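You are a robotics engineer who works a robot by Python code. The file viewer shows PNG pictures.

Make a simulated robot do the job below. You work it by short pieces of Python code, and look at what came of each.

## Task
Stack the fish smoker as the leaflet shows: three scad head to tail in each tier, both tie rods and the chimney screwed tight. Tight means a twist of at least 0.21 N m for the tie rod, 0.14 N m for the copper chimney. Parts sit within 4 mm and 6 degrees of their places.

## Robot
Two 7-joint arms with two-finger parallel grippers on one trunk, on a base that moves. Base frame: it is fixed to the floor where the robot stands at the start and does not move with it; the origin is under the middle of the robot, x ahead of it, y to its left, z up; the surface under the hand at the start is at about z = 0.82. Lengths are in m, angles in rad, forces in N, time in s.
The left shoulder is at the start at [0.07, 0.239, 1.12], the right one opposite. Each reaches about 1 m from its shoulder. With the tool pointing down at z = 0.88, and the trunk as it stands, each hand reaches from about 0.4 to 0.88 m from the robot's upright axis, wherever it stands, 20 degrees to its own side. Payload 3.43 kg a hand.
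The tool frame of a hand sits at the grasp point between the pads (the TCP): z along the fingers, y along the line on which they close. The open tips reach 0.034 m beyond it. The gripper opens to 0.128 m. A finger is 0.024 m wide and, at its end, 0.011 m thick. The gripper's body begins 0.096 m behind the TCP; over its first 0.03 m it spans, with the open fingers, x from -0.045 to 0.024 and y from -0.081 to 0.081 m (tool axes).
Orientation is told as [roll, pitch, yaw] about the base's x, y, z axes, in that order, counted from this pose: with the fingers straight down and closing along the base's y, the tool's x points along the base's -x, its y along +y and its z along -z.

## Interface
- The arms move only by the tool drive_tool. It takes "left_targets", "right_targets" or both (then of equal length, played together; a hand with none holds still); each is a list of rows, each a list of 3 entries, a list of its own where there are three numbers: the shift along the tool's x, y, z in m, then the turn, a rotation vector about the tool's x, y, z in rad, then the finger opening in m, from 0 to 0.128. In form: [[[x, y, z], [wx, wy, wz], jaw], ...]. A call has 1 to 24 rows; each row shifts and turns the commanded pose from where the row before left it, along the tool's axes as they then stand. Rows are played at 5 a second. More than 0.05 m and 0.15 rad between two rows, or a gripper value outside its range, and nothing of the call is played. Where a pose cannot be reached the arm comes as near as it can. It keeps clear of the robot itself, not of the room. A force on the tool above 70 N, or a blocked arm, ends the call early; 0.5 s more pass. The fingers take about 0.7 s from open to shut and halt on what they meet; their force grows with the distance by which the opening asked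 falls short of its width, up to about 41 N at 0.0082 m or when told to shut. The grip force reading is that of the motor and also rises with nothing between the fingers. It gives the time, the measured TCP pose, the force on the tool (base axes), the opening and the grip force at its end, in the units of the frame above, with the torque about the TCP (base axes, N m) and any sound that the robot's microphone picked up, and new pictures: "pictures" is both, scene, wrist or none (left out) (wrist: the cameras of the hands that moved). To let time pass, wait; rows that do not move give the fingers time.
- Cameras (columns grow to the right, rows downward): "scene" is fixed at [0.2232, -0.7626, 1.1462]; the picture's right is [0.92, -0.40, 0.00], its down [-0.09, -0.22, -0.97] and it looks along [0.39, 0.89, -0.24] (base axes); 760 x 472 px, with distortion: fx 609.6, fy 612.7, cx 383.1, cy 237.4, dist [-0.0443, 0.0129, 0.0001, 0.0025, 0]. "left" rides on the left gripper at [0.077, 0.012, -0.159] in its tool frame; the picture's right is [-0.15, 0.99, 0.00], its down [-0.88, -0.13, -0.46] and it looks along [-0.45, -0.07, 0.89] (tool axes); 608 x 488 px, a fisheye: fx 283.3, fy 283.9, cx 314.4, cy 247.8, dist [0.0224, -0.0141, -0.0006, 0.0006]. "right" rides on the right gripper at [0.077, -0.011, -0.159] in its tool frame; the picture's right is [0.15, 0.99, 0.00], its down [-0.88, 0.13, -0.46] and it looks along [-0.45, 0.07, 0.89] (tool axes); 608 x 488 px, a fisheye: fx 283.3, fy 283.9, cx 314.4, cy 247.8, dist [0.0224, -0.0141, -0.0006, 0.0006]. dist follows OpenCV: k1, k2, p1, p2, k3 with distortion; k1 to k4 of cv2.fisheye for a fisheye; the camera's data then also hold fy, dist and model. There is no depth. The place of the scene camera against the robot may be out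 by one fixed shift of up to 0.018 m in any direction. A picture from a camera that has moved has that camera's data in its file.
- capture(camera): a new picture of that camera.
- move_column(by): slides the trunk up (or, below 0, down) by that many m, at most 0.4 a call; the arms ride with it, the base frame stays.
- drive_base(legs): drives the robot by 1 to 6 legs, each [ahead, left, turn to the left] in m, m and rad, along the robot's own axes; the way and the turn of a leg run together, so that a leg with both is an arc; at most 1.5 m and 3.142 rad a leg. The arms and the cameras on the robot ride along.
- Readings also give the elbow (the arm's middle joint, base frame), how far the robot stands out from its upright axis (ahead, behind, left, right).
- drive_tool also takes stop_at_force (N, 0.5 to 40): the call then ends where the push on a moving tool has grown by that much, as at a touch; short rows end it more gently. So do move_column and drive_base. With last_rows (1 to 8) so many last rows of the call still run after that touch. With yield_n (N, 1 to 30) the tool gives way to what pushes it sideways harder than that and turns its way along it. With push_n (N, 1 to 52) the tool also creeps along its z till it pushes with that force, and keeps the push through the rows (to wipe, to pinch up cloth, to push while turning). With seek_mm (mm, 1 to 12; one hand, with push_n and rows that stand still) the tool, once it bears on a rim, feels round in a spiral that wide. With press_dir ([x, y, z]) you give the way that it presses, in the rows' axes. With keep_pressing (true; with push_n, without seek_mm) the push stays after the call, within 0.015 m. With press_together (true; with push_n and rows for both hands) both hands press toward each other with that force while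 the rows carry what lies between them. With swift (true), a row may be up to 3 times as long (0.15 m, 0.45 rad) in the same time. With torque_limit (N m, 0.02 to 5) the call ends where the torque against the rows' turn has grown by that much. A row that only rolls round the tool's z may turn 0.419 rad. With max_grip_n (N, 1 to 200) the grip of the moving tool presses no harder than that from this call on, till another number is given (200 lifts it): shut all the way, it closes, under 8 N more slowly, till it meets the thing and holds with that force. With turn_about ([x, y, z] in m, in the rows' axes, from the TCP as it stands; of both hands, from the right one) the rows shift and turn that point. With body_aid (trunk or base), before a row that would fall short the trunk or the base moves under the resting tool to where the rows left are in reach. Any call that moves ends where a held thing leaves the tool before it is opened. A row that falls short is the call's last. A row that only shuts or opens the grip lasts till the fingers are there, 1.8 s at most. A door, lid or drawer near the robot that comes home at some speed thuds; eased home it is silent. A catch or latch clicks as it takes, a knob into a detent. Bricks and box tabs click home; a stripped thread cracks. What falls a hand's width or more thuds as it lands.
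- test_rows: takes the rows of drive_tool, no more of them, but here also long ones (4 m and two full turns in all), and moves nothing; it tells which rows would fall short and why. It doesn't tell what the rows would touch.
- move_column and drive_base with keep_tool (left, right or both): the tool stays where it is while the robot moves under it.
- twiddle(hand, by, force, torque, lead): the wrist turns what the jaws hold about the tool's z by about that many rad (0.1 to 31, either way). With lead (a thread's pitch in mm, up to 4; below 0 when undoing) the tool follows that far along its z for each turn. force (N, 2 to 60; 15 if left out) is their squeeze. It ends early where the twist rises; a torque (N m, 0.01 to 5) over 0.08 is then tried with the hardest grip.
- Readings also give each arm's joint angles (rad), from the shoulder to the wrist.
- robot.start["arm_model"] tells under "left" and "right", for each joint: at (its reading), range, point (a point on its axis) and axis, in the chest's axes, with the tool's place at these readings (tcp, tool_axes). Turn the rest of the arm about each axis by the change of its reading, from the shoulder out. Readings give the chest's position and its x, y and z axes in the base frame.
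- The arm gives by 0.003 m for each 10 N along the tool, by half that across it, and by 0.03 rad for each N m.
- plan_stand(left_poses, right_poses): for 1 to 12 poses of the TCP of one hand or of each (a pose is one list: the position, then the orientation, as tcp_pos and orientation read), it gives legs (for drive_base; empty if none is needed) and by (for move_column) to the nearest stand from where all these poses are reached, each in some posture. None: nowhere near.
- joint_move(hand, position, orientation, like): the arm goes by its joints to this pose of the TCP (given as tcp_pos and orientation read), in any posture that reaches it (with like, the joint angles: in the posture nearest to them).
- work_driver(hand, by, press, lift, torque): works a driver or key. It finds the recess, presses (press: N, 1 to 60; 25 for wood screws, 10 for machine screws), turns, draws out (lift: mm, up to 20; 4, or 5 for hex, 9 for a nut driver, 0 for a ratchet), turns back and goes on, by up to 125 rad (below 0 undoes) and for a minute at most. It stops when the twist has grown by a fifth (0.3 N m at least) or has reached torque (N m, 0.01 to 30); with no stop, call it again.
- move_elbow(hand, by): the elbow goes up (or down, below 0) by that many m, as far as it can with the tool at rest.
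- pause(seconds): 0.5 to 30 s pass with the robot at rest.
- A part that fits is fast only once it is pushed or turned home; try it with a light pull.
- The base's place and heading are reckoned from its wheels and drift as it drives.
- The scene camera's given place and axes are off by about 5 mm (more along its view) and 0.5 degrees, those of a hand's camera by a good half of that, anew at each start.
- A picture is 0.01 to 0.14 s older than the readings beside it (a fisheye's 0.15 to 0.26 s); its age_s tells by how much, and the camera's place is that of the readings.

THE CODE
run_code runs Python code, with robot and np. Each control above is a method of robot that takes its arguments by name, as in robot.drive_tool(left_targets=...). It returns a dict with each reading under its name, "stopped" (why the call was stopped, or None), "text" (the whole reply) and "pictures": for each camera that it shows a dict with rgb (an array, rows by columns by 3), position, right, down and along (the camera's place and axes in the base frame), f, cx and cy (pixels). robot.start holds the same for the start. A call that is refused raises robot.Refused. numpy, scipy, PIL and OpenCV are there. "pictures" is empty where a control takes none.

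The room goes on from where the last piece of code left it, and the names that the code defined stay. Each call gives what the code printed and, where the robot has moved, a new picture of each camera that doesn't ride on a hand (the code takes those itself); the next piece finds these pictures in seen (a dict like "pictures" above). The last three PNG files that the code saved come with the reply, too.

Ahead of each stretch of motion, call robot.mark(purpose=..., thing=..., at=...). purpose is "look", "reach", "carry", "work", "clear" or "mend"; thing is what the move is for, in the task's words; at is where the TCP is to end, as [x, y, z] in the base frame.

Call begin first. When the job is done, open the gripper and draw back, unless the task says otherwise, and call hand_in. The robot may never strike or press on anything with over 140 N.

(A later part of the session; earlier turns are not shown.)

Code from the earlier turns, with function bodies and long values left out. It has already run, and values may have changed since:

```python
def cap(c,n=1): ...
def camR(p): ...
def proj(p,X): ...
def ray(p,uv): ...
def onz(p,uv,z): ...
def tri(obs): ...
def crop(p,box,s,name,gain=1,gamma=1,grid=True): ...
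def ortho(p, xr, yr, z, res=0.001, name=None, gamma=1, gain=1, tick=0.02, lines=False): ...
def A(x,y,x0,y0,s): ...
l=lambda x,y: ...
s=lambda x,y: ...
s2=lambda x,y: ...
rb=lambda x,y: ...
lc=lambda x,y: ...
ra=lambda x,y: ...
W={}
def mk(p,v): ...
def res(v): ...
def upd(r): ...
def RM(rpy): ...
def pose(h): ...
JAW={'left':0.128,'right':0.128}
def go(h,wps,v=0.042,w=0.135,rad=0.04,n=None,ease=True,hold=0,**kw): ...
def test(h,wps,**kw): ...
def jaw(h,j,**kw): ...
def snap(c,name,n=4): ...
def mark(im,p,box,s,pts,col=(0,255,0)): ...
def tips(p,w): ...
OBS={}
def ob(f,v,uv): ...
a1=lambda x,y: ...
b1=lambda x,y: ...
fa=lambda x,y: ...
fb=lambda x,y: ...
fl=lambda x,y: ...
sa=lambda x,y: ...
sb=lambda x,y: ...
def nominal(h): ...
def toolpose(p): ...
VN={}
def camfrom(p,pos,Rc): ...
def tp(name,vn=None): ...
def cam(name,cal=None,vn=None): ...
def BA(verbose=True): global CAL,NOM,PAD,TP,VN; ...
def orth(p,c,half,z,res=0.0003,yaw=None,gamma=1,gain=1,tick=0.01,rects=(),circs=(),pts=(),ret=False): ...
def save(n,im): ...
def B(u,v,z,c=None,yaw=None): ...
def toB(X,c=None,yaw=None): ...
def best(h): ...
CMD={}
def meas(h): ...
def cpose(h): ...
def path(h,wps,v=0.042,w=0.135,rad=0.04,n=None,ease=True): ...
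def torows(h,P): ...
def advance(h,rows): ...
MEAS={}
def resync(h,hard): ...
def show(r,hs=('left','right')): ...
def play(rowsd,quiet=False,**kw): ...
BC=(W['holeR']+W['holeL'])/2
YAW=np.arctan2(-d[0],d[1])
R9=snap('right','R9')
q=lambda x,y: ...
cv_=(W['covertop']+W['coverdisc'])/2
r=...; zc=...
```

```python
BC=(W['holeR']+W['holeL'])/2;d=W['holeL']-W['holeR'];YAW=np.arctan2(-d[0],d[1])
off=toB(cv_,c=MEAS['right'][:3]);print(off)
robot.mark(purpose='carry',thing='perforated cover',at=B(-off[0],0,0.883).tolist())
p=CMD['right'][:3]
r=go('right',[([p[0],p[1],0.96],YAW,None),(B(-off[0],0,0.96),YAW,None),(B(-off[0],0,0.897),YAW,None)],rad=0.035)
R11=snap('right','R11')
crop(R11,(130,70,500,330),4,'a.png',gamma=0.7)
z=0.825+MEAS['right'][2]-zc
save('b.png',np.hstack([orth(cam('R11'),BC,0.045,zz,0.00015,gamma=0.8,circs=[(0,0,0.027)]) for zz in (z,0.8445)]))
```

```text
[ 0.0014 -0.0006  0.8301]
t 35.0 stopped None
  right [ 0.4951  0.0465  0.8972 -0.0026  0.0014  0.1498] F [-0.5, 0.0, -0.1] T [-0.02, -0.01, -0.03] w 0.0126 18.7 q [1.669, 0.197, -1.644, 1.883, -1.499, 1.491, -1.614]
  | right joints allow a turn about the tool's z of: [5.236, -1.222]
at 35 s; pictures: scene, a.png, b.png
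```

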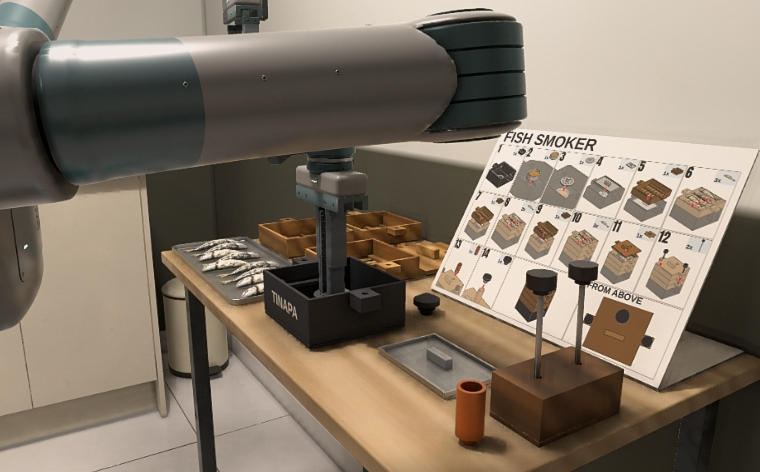

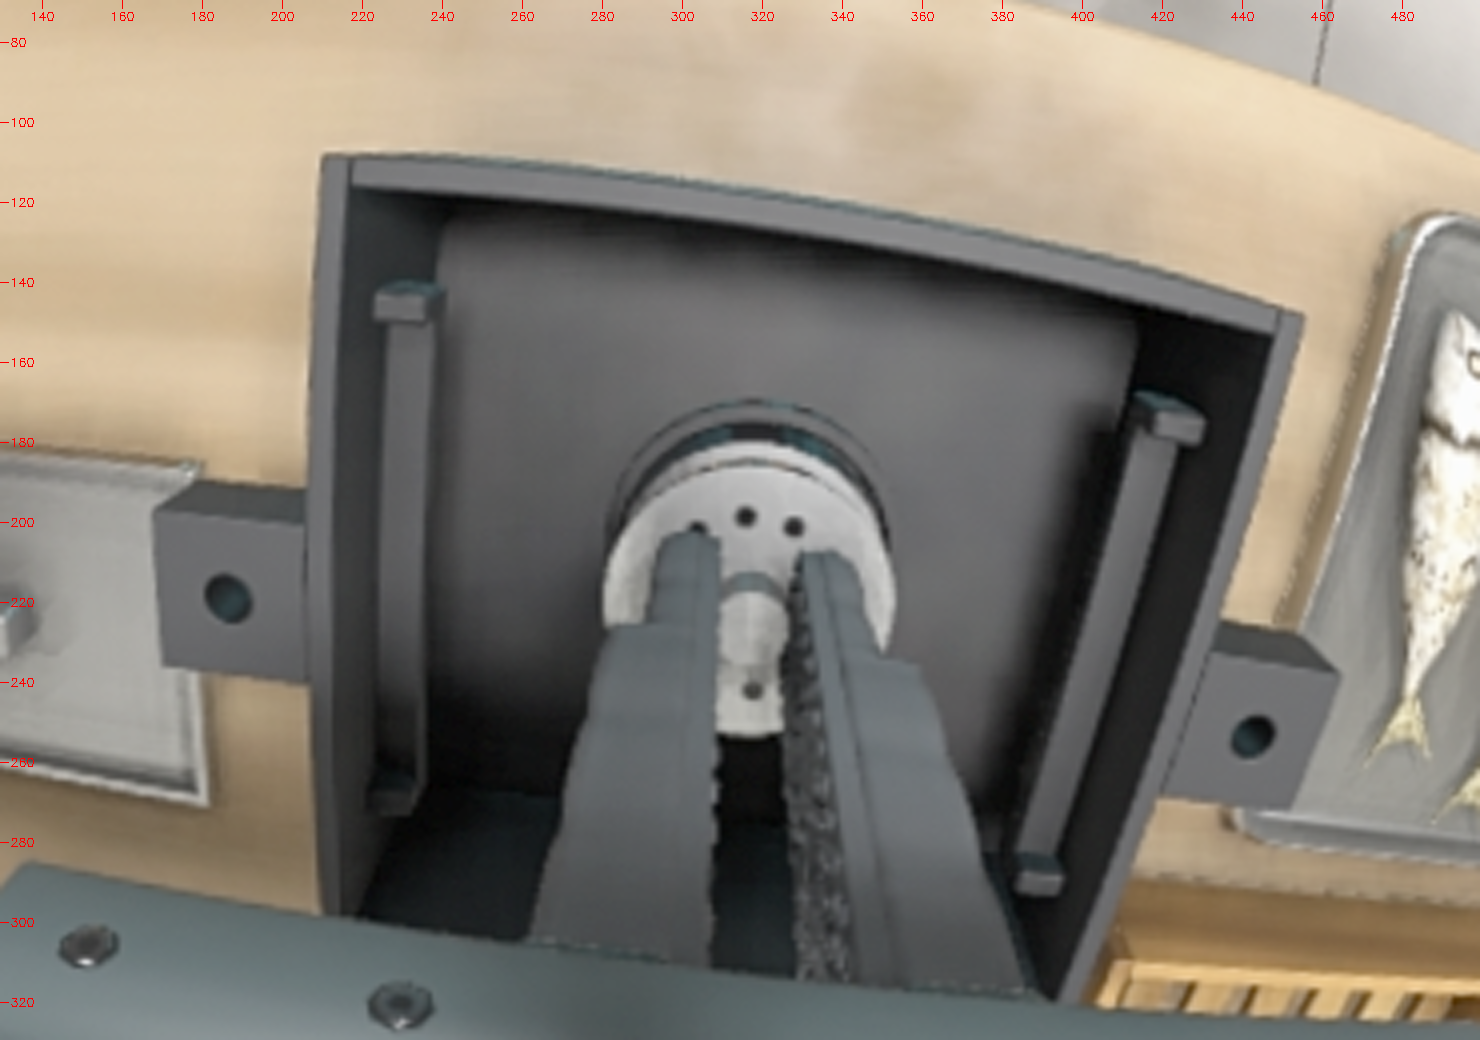

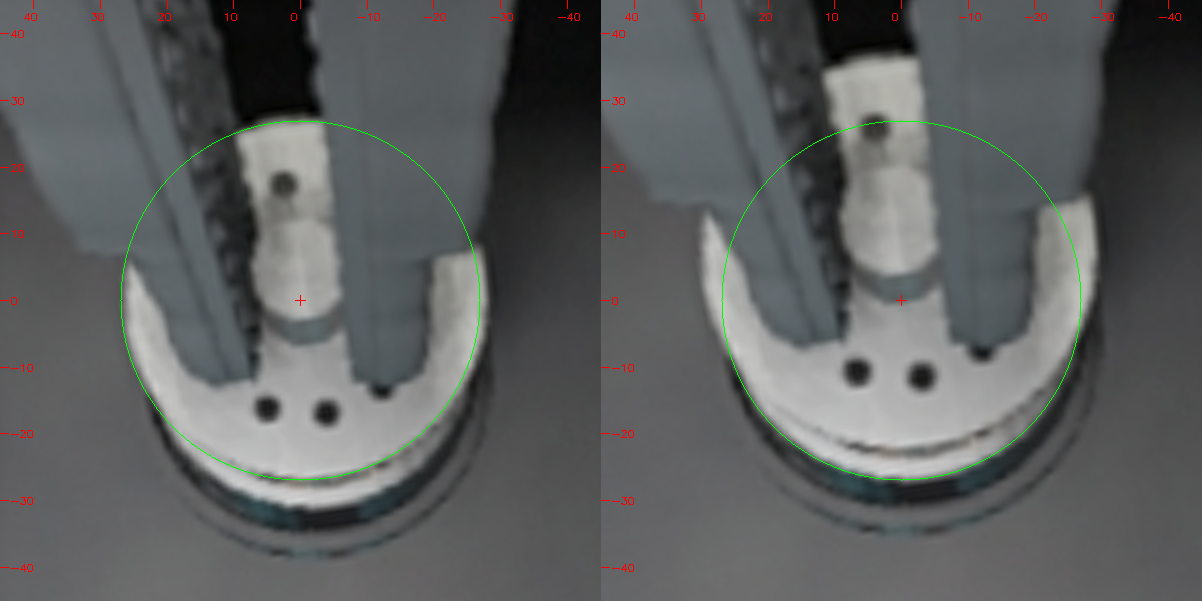

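```python
def rel(h,du,dv,z): return B(du,dv,z,c=CMD[h][:3])
robot.mark(purpose='carry',thing='perforated cover',at=B(-0.0015,0,0.883).tolist())
r=go('right',[(rel('right',-0.0005,0.0004,0.889),None,None),(rel('right',-0.0005,0.0004,0.879),None,None)],v=0.002,rad=0.001,ease=False,stop_at_force=3)
R12=snap('right','R12')
z=0.825+MEAS['right'][2]-zc;print(z)
save('b.png',np.hstack([orth(cam('R12'),BC,0.045,zz,0.00015,gamma=0.8,circs=[(0,0,0.027)]) for zz in (z,0.8445)]))
```

```text
t 37.5 stopped stopped in row 10 (right hand): the force on the tool changed by as much as was asked; the commanded pose now lies on the row's line, as far along as the tool got
  right [ 0.4956  0.0468  0.8831 -0.0019  0.0024  0.1508] F [0.3, -0.5, 0.9] T [0.04, 0.01, -0.02] w 0.0126 18.5 q [1.648, 0.197, -1.658, 1.881, -1.524, 1.478, -1.614]
  | right joints allow a turn about the tool's z of: [4.538, -1.396]
  | stopped in row 10 (right hand): the force on the tool changed by as much as was asked; the commanded pose now lies on the row's line, as far along as the tool got
0.8477843228205568
at 38 s; pictures: scene, b.png
```

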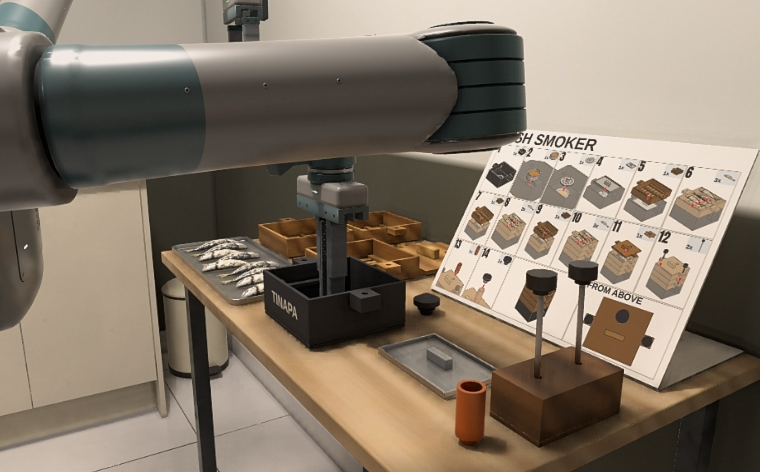

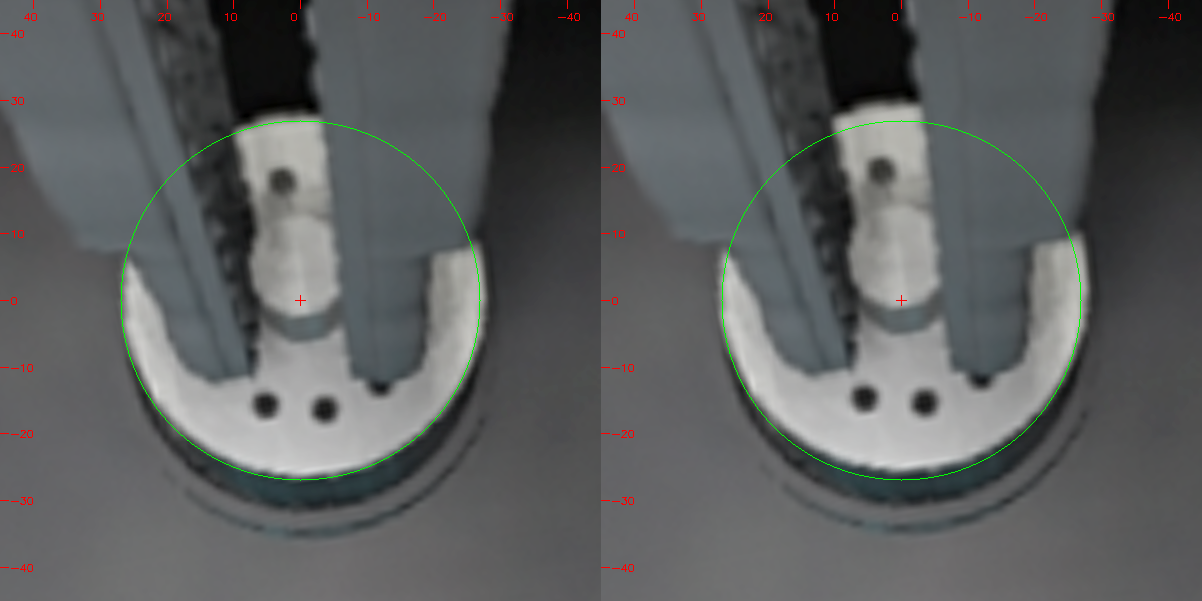

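```python
robot.mark(purpose='clear',thing='perforated cover',at=B(0,0,0.95).tolist())
r=jaw('right',0.03,quiet=True)
p=CMD['right'][:3];ht=W['handletop']
robot.mark(purpose='reach',thing='drip tray',at=[ht[0],ht[1],0.859])
r=go('right',[([p[0],p[1],0.91],YAW,0.03),([p[0],p[1],0.96],YAW,0.04),([ht[0]-0.005,ht[1]+0.02,0.955],YAW,0.06),([ht[0],ht[1],0.89],YAW,0.06)],rad=[0.01,0.03,0.04])
R13=snap('right','R13')
crop(R13,(100,0,560,330),3,'a.png',gamma=0.7)
save('b.png',np.vstack([orth(cam(v),ht,(0.055,0.085),0.827,0.00017,rects=[(-.0445,.0445,-.0705,.0705)]) for v in ('R9','R13')]))
save('c.png',np.hstack([orth(cam(v),ht,(0.02,0.03),0.8357,0.0001,rects=[(-.0055,.0055,-.02,.02)]) for v in ('R9','R13')]))
```

```text
t 40.4 stopped None
  right [ 0.5667 -0.144   0.8907 -0.0001 -0.0055  0.1559] F [-0.8, -0.2, 0.7] T [0.01, 0.0, 0.04] w 0.0598 0.1 q [1.651, 0.613, -1.648, 1.911, -1.527, 1.515, -2.005]
  | right joints allow a turn about the tool's z of: [5.061, -0.873]
at 40 s; pictures: scene, a.png, b.png, c.png
```

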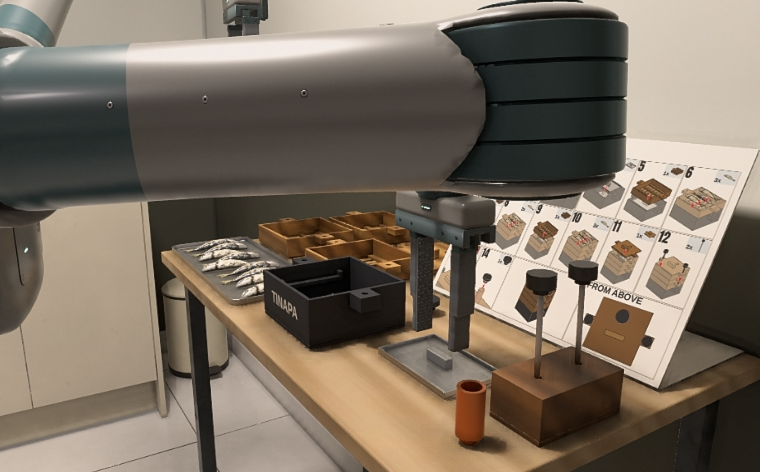

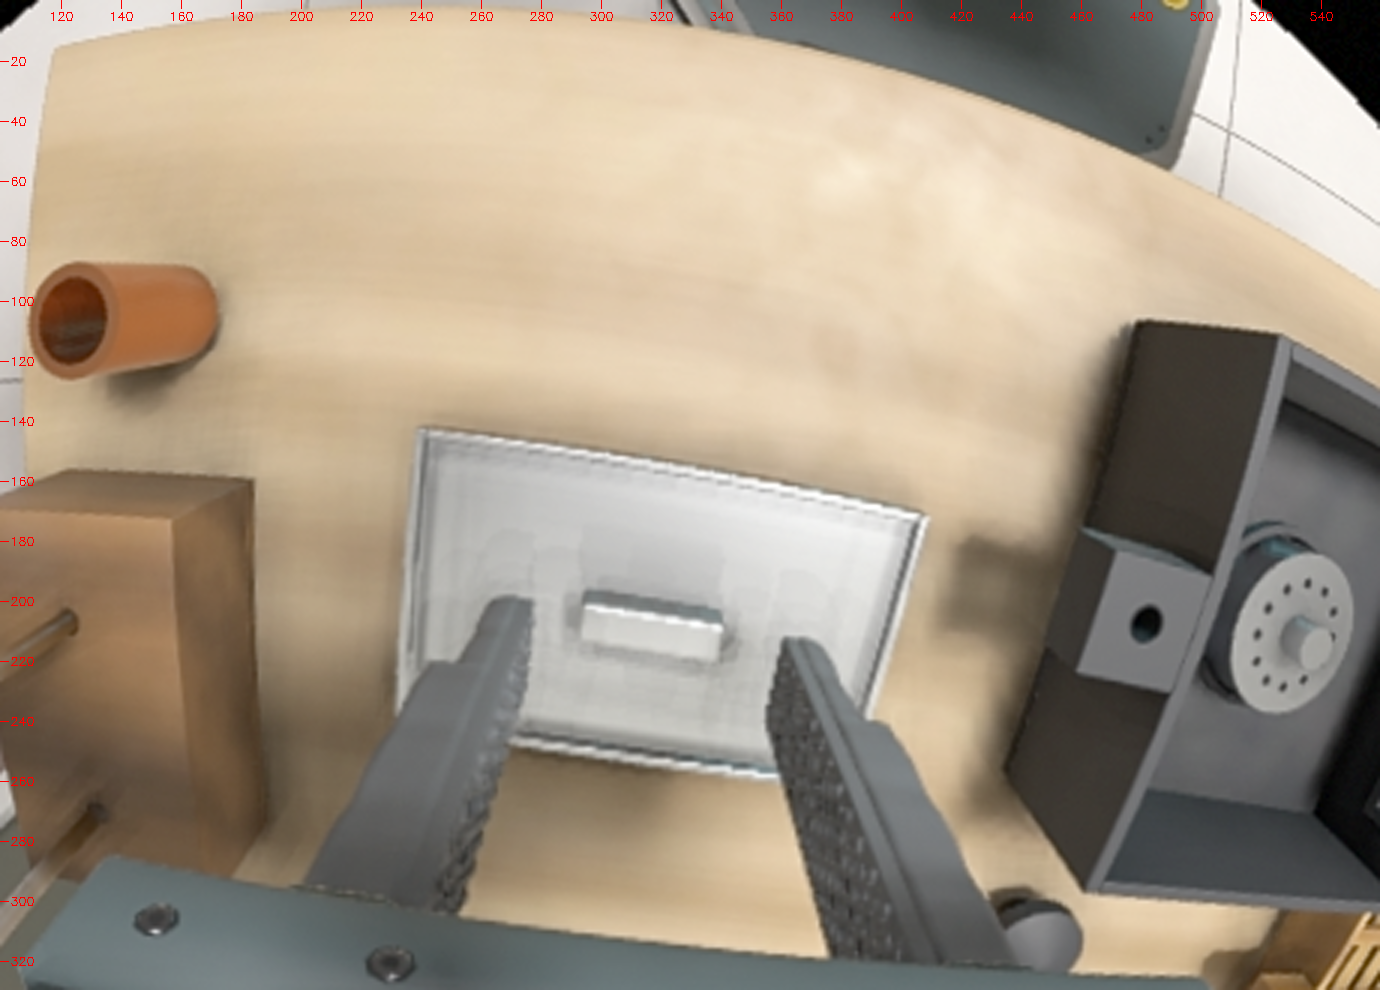

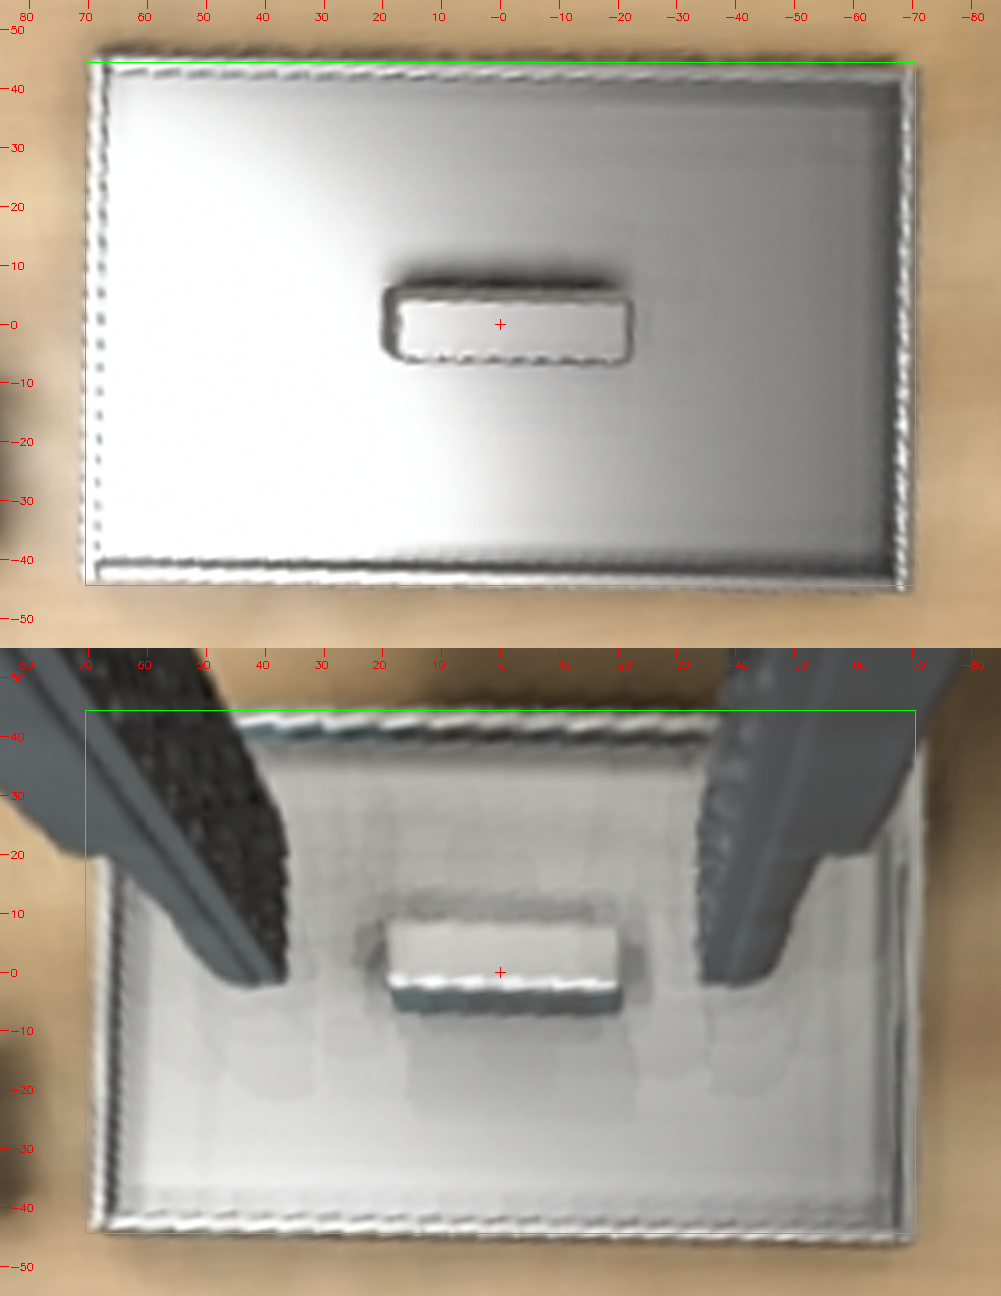

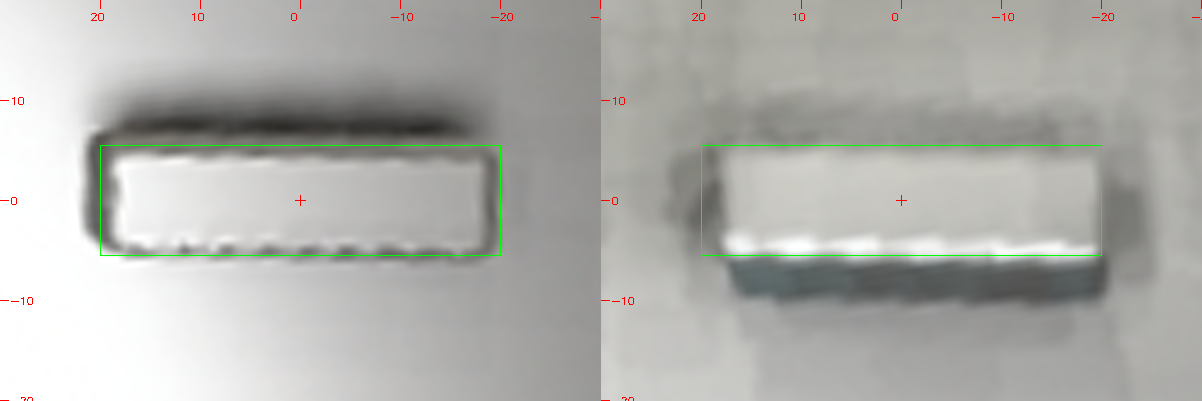

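```python
robot.mark(purpose='reach',thing='drip tray',at=[ht[0],ht[1],0.8595])
r=go('right',[([ht[0],ht[1]-0.0003,0.8595],YAW-0.012,0.06)],v=0.012,stop_at_force=5)
assert not r['stopped']
r=jaw('right',0.0,max_grip_n=30);zc=MEAS['right'][2]
assert 0.033<r['right_width']<0.042
robot.mark(purpose='carry',thing='drip tray',at=B(0,0,0.902).tolist())
p=CMD['right'][:3]
r=go('right',[([p[0],p[1],0.962],YAW-0.012,None),(B(0,0,0.962),YAW,None),(B(0,0,0.937),YAW,None)],rad=[0.025,0.02],hold=1)
R14=snap('right','R14')
crop(R14,(130,70,500,330),4,'a.png',gamma=0.7)
z=0.827+MEAS['right'][2]-zc;print(z)
save('b.png',np.vstack([orth(cam('R14'),BC,(0.08,0.11),zz,0.0002,gamma=0.7,rects=[rc],pts=[(0,.0913),(0,-.0913)]) for zz,rc in ((z,(-.0445,.0445,-.0705,.0705)),(0.8885,(-.069,.069,-.072,.072)))]))
```

```text
t 42.3 stopped None
  right [ 0.5679 -0.1429  0.861  -0.0016 -0.0045  0.1475] F [1.5, -0.1, -0.4] T [0.0, 0.02, 0.01] w 0.0598 0.1 q [1.604, 0.606, -1.669, 1.904, -1.58, 1.484, -1.993]
  | right joints allow a turn about the tool's z of: [4.887, -0.873]
t 43.8 stopped None
  right [ 0.5686 -0.1422  0.8594 -0.0027 -0.0018  0.1488] F [0.14, -0.28, -0.06] T [0.06, -0.04, 0.02] w 0.0396 24.7 q [1.604, 0.606, -1.669, 1.899, -1.578, 1.487, -1.997]
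  | right joints allow a turn about the tool's z of: [4.887, -0.873]
t 46.1 stopped None
  right [ 0.4959  0.0454  0.9388  0.0013 -0.0051  0.1479] F [-0.2, -0.1, -1.8] T [-0.01, 0.02, -0.01] w 0.0396 25.3 q [1.723, 0.204, -1.597, 1.88, -1.436, 1.527, -1.62]
  | right joints allow a turn about the tool's z of: [5.411, -1.396]
0.9063667519451851
at 46 s; pictures: scene, a.png, b.png
```

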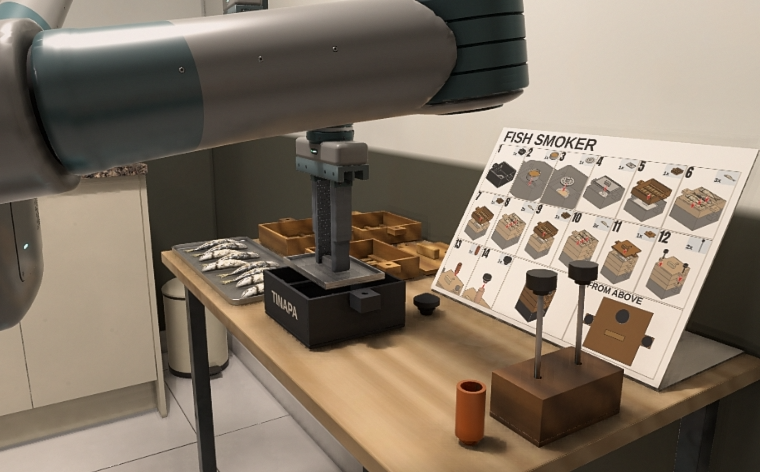

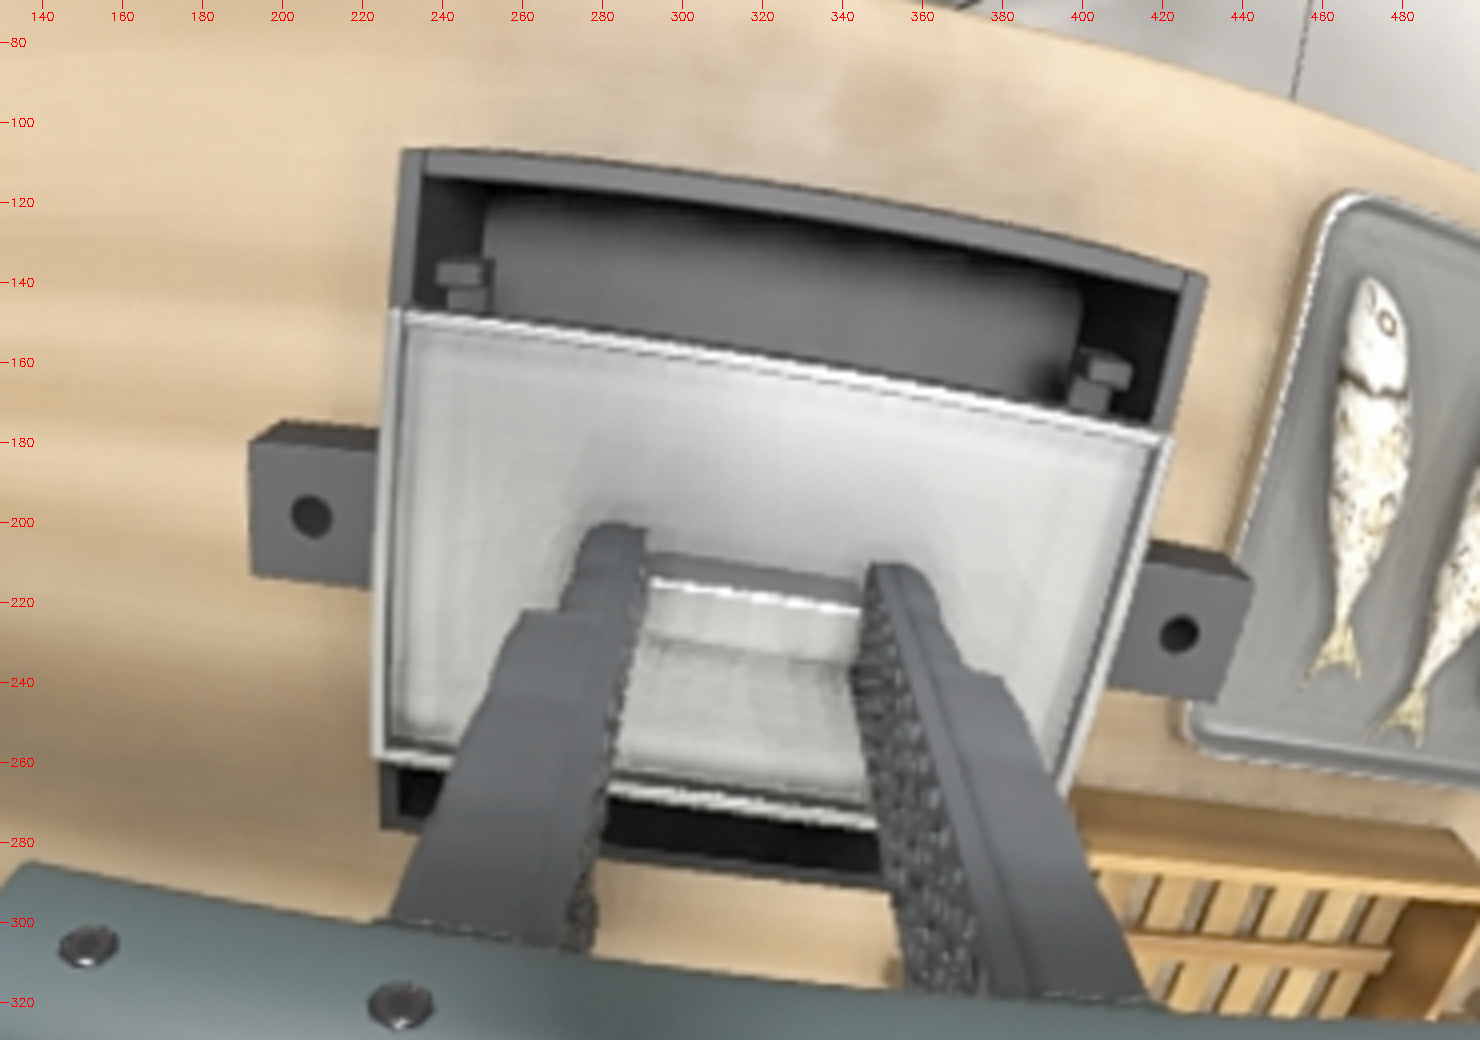

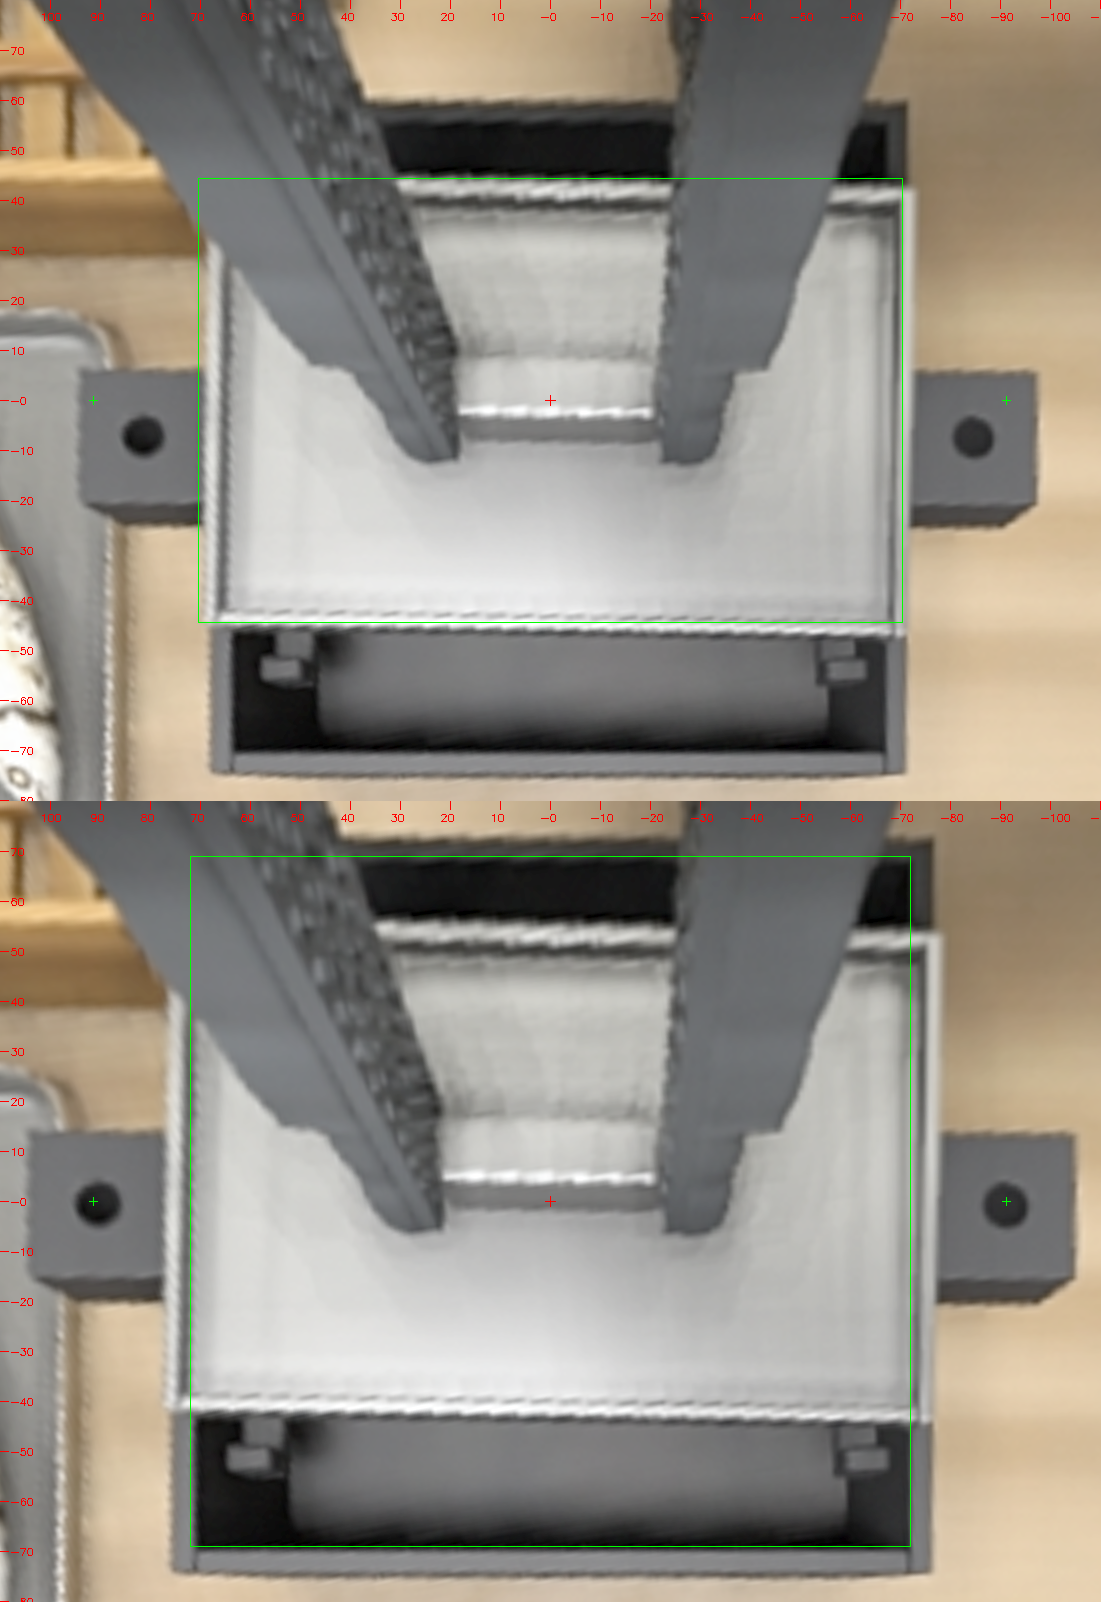

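```python
def down(h,xy,yaw,zs,steps,f=3,**kw):
    """straight descent through heights zs with step sizes steps; sideways correction in the first 2 rows"""
    p,o=cpose(h);P=[];z=p[2]
    ori=np.array([0,0,yaw]) if np.isscalar(yaw) else np.array(yaw)
    for zz,st in zip(zs,steps):
        n=max(1,int(np.ceil(abs(z-zz)/st-1e-6)))
        for t in np.linspace(z,zz,n+1)[1:]:P.append(np.r_[xy[0],xy[1],t,ori,JAW[h]])
        z=zz
    if len(P)>2:P[0][:2]=(p[:2]+2*P[0][:2])/3;P[0][3:6]=(o+2*P[0][3:6])/3
    if f: kw['stop_at_force']=f
    return play({h:torows(h,P)},**kw)
robot.mark(purpose='carry',thing='drip tray',at=B(0,0,0.901).tolist())
r=down('right',rel('right',0.0005,0.0011,0),CMD['right'][5]+0.016,[0.931,0.908,0.896],[0.003,0.004,0.002])
R15=snap('right','R15')
crop(R15,(130,70,500,330),4,'a.png',gamma=0.7)
z=0.827+MEAS['right'][2]-zc;print(z)
save('b.png',orth(cam('R15'),BC,(0.08,0.11),z,0.0002,gamma=0.7,rects=[(-.0445,.0445,-.0705,.0705)]))
```

```text
t 49.2 stopped stopped in row 13 (right hand): the force on the tool changed by as much as was asked; the commanded pose now lies on the row's line, as far along as the tool got
  right [ 0.4959  0.0485  0.9038 -0.0022 -0.0038  0.1687] F [0.1, -0.4, 0.3] T [-0.08, -0.08, 0.04] w 0.0396 24.6 q [1.672, 0.195, -1.632, 1.878, -1.494, 1.501, -1.634]
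  | right joints allow a turn about the tool's z of: [4.712, -1.222]
  | stopped in row 13 (right hand): the force on the tool changed by as much as was asked; the commanded pose now lies on the row's line, as far along as the tool got
0.8713865715957413
at 49 s; pictures: scene, a.png, b.png
```

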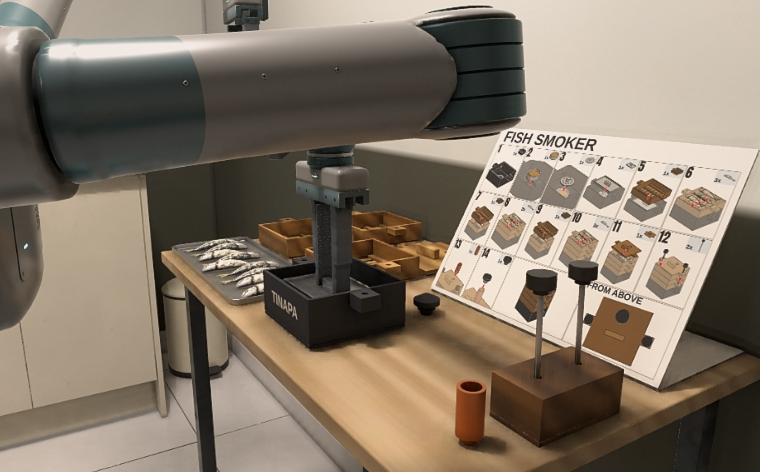

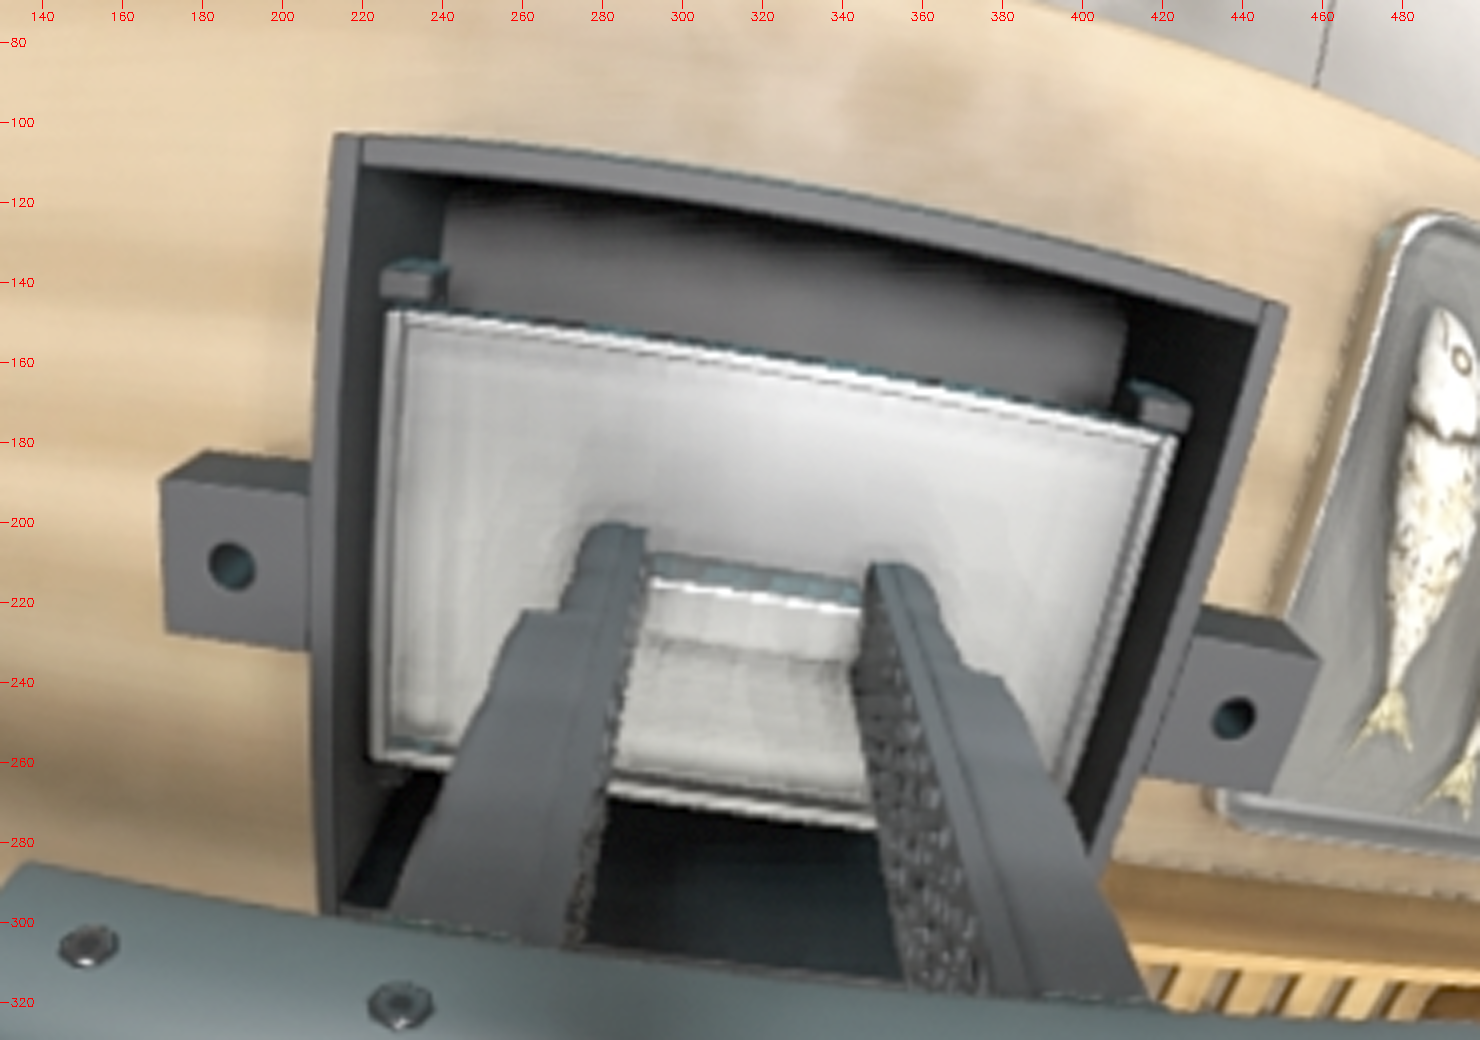

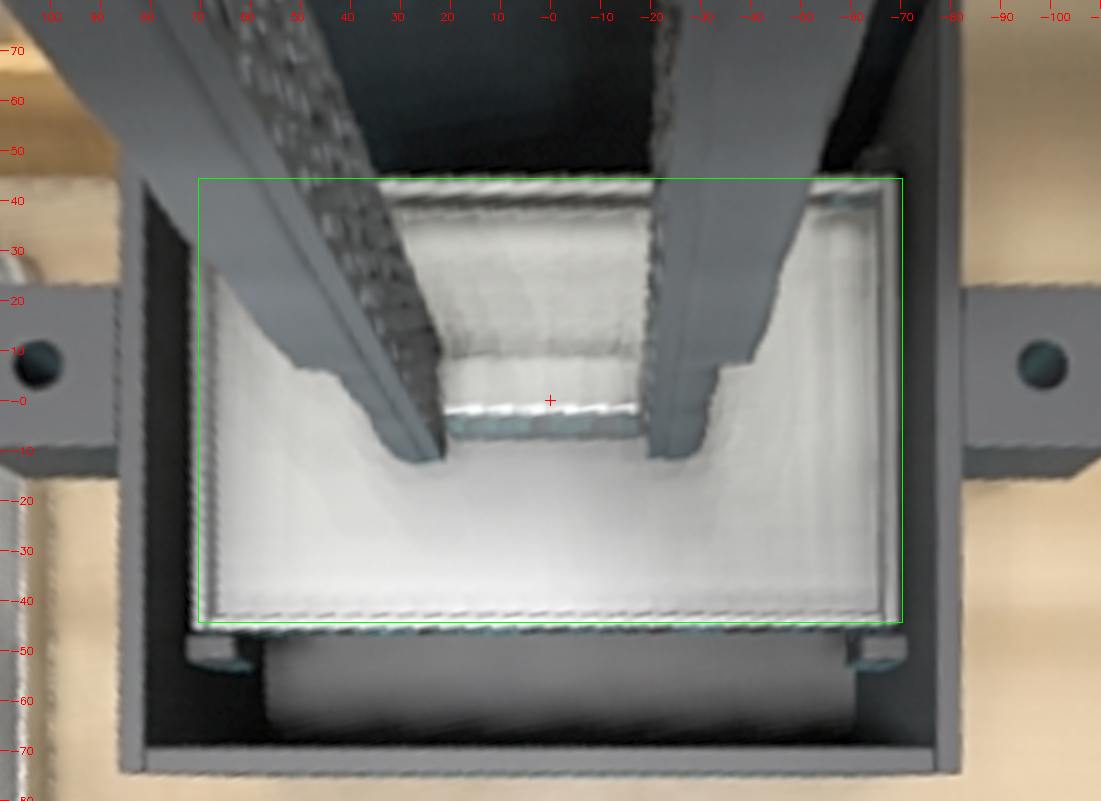

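```python
Sc=cam('S0')
bl=onz(Sc,(431,289),0.822);br=onz(Sc,(660,388),0.822);print(bl,br)
e=(br-bl)/np.linalg.norm(br-bl)
def onplane(p,uv,p0,n):
    r=ray(p,uv);return p['position']+r*((p0-p['position'])@n)/(r@n)
tl=onplane(Sc,(503,127),bl,e);tr=onplane(Sc,(759,149),br,e);print(tl,tr)
up=(tr-br)/np.linalg.norm(tr-br);nl=np.cross(e,up);print(up,nl)
P6=onplane(Sc,(701,204),br,nl);P10=onplane(Sc,(581,240),br,nl);print(P6,P10)
for k in ('T1','T2','T3'):
    c=(W[k+'holeL']+W[k+'holeR'])/2;d=W[k+'holeL']-W[k+'holeR'];print(k,c,np.degrees(np.arctan2(-d[0],d[1])),np.linalg.norm(d))
T1=(W['T1holeL']+W['T1holeR'])/2
for sgn in(-1,1):
    y=YAW+sgn*np.pi/2
    test('left',[(B(-0.072,0,0.93,c=T1),y,0.03),(B(-0.072,0,0.872,c=T1),y,0.03),(B(-0.072,0,0.97,c=T1),y,0.03),(B(-0.072,0,0.97),y,0.03),(B(-0.072,0,0.935),y,0.03),(B(-0.072,0,1.06),y,0.03)])
```

```text
[0.6919 0.11   0.822 ] [ 0.768  -0.2977  0.822 ]
[0.8374 0.1371 1.0832] [ 0.9159 -0.2701  1.0833]
[0.4907 0.0916 0.8665] [-0.8518 -0.1591  0.4992]
[ 0.8702 -0.2381  1.0154] [ 0.8055 -0.1084  0.9464]
T1 [0.6171 0.242  0.8603] 8.694497355496752 0.1840175622572555
T2 [0.5824 0.4738 0.8599] 8.595922397624863 0.18351759724680214
T3 [0.7455 0.4849 0.8604] 8.987367931470246 0.1827338598536401
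left hand would fall short: row 8, 9, 10 (row 8: the arm would meet the other arm; short by 0.061 m and 0.0 rad; the last pose is in reach with the trunk moved by -0.2 m; with body_aid the robot looks for a place from which the rows are in reach)
left hand would fall short: row 8, 9, 10, 11 (row 8: the arm would meet the other arm; short by 0.029 m and 0.0 rad; the last pose is in reach with the trunk moved by -0.2 m; with body_aid the robot looks for a place from which the rows are in reach)
at 49 s; pictures: scene
```

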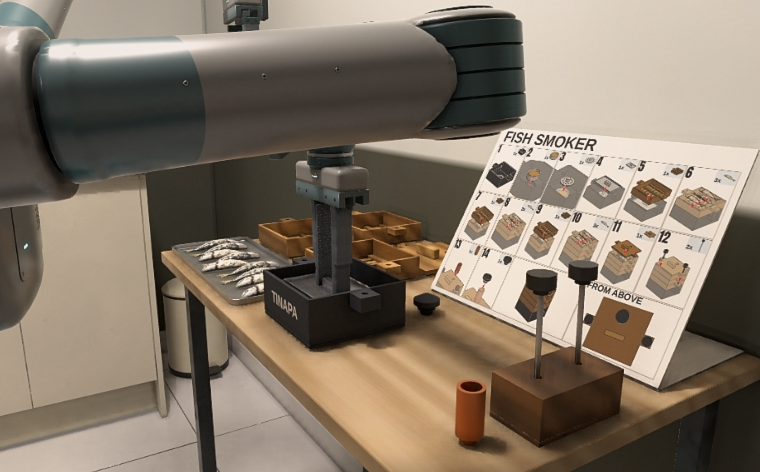

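```python
def go2(dl,dr,hold=1,**kw):
    Pl=path('left',**dl);Pr=path('right',**dr);n=max(len(Pl),len(Pr))
    if len(Pl)<n and dl.get('stretch',True):Pl=path('left',**{**dl,'n':n})
    if len(Pr)<n:Pr=path('right',**{**dr,'n':n})
    rl=torows('left',Pl);rr=torows('right',Pr)
    for i in range(hold): rl.append([[0,0,0],[0,0,0],rl[-1][2]])
    return play({'left':rl,'right':rr},**kw)
YL=YAW-np.pi/2
lookR=[0,-np.radians(58),np.radians(10.6)]
Rl=RM(lookR);cp=P6+0.228*nl+0.01*up;tcpR=cp-Rl@NOM['right'][0];print(tcpR,(tcpR+Rl@[0.012,0,0.034]-br)@nl)
p=CMD['right'][:3]
wr=[([p[0],p[1],0.93],YAW,0.058),([p[0],p[1],0.99],YAW,0.058),(tcpR+0.06*nl,lookR,0.058),(tcpR,lookR,0.058)]
JAW['right']=0.058;test('right',wr);JAW['right']=0.0
robot.mark(purpose='clear',thing='drip tray',at=B(0,0,0.99).tolist())
r=jaw('right',0.058,quiet=True)
robot.mark(purpose='look',thing='leaflet',at=tcpR.tolist())
r=go2(dict(wps=[(B(-0.072,0,0.99,c=T1),YL+0.15,0.04),(B(-0.072,0,0.925,c=T1),YL,0.03)]),dict(wps=wr,rad=[0.01,0.04,0.03]))
R16=snap('right','R16',8);L1=snap('left','L1')
crop(R16,(100,0,560,330),3,'a.png',grid=False)
crop(L1,(0,0,608,340),2.5,'b.png',gamma=0.8,grid=False)
```

```text
[ 0.8509 -0.2304  1.1192] 0.033519968602989524
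every row is in reach
t 54.4 stopped None
  left [ 0.5438  0.2302  0.9261 -0.002   0.0022 -1.417 ] F [0.9, -0.7, 0.2] T [0.0, 0.0, 0.01] w 0.03 0.0 q [-0.93, 2.494, 0.791, 2.011, 1.918, -1.07, -0.344]
  right [ 0.852  -0.2314  1.1181  0.0083 -1.0096  0.1778] F [-0.9, -0.7, -0.3] T [0.0, 0.01, -0.04] w 0.0585 0.0 q [1.74, 0.716, -1.499, 1.553, -2.131, 0.977, -2.313]
  | left joints allow a turn about the tool's z of: [2.618, -3.316]
  | right joints allow a turn about the tool's z of: [6.109, -1.222]
at 54 s; pictures: scene, a.png, b.png
```

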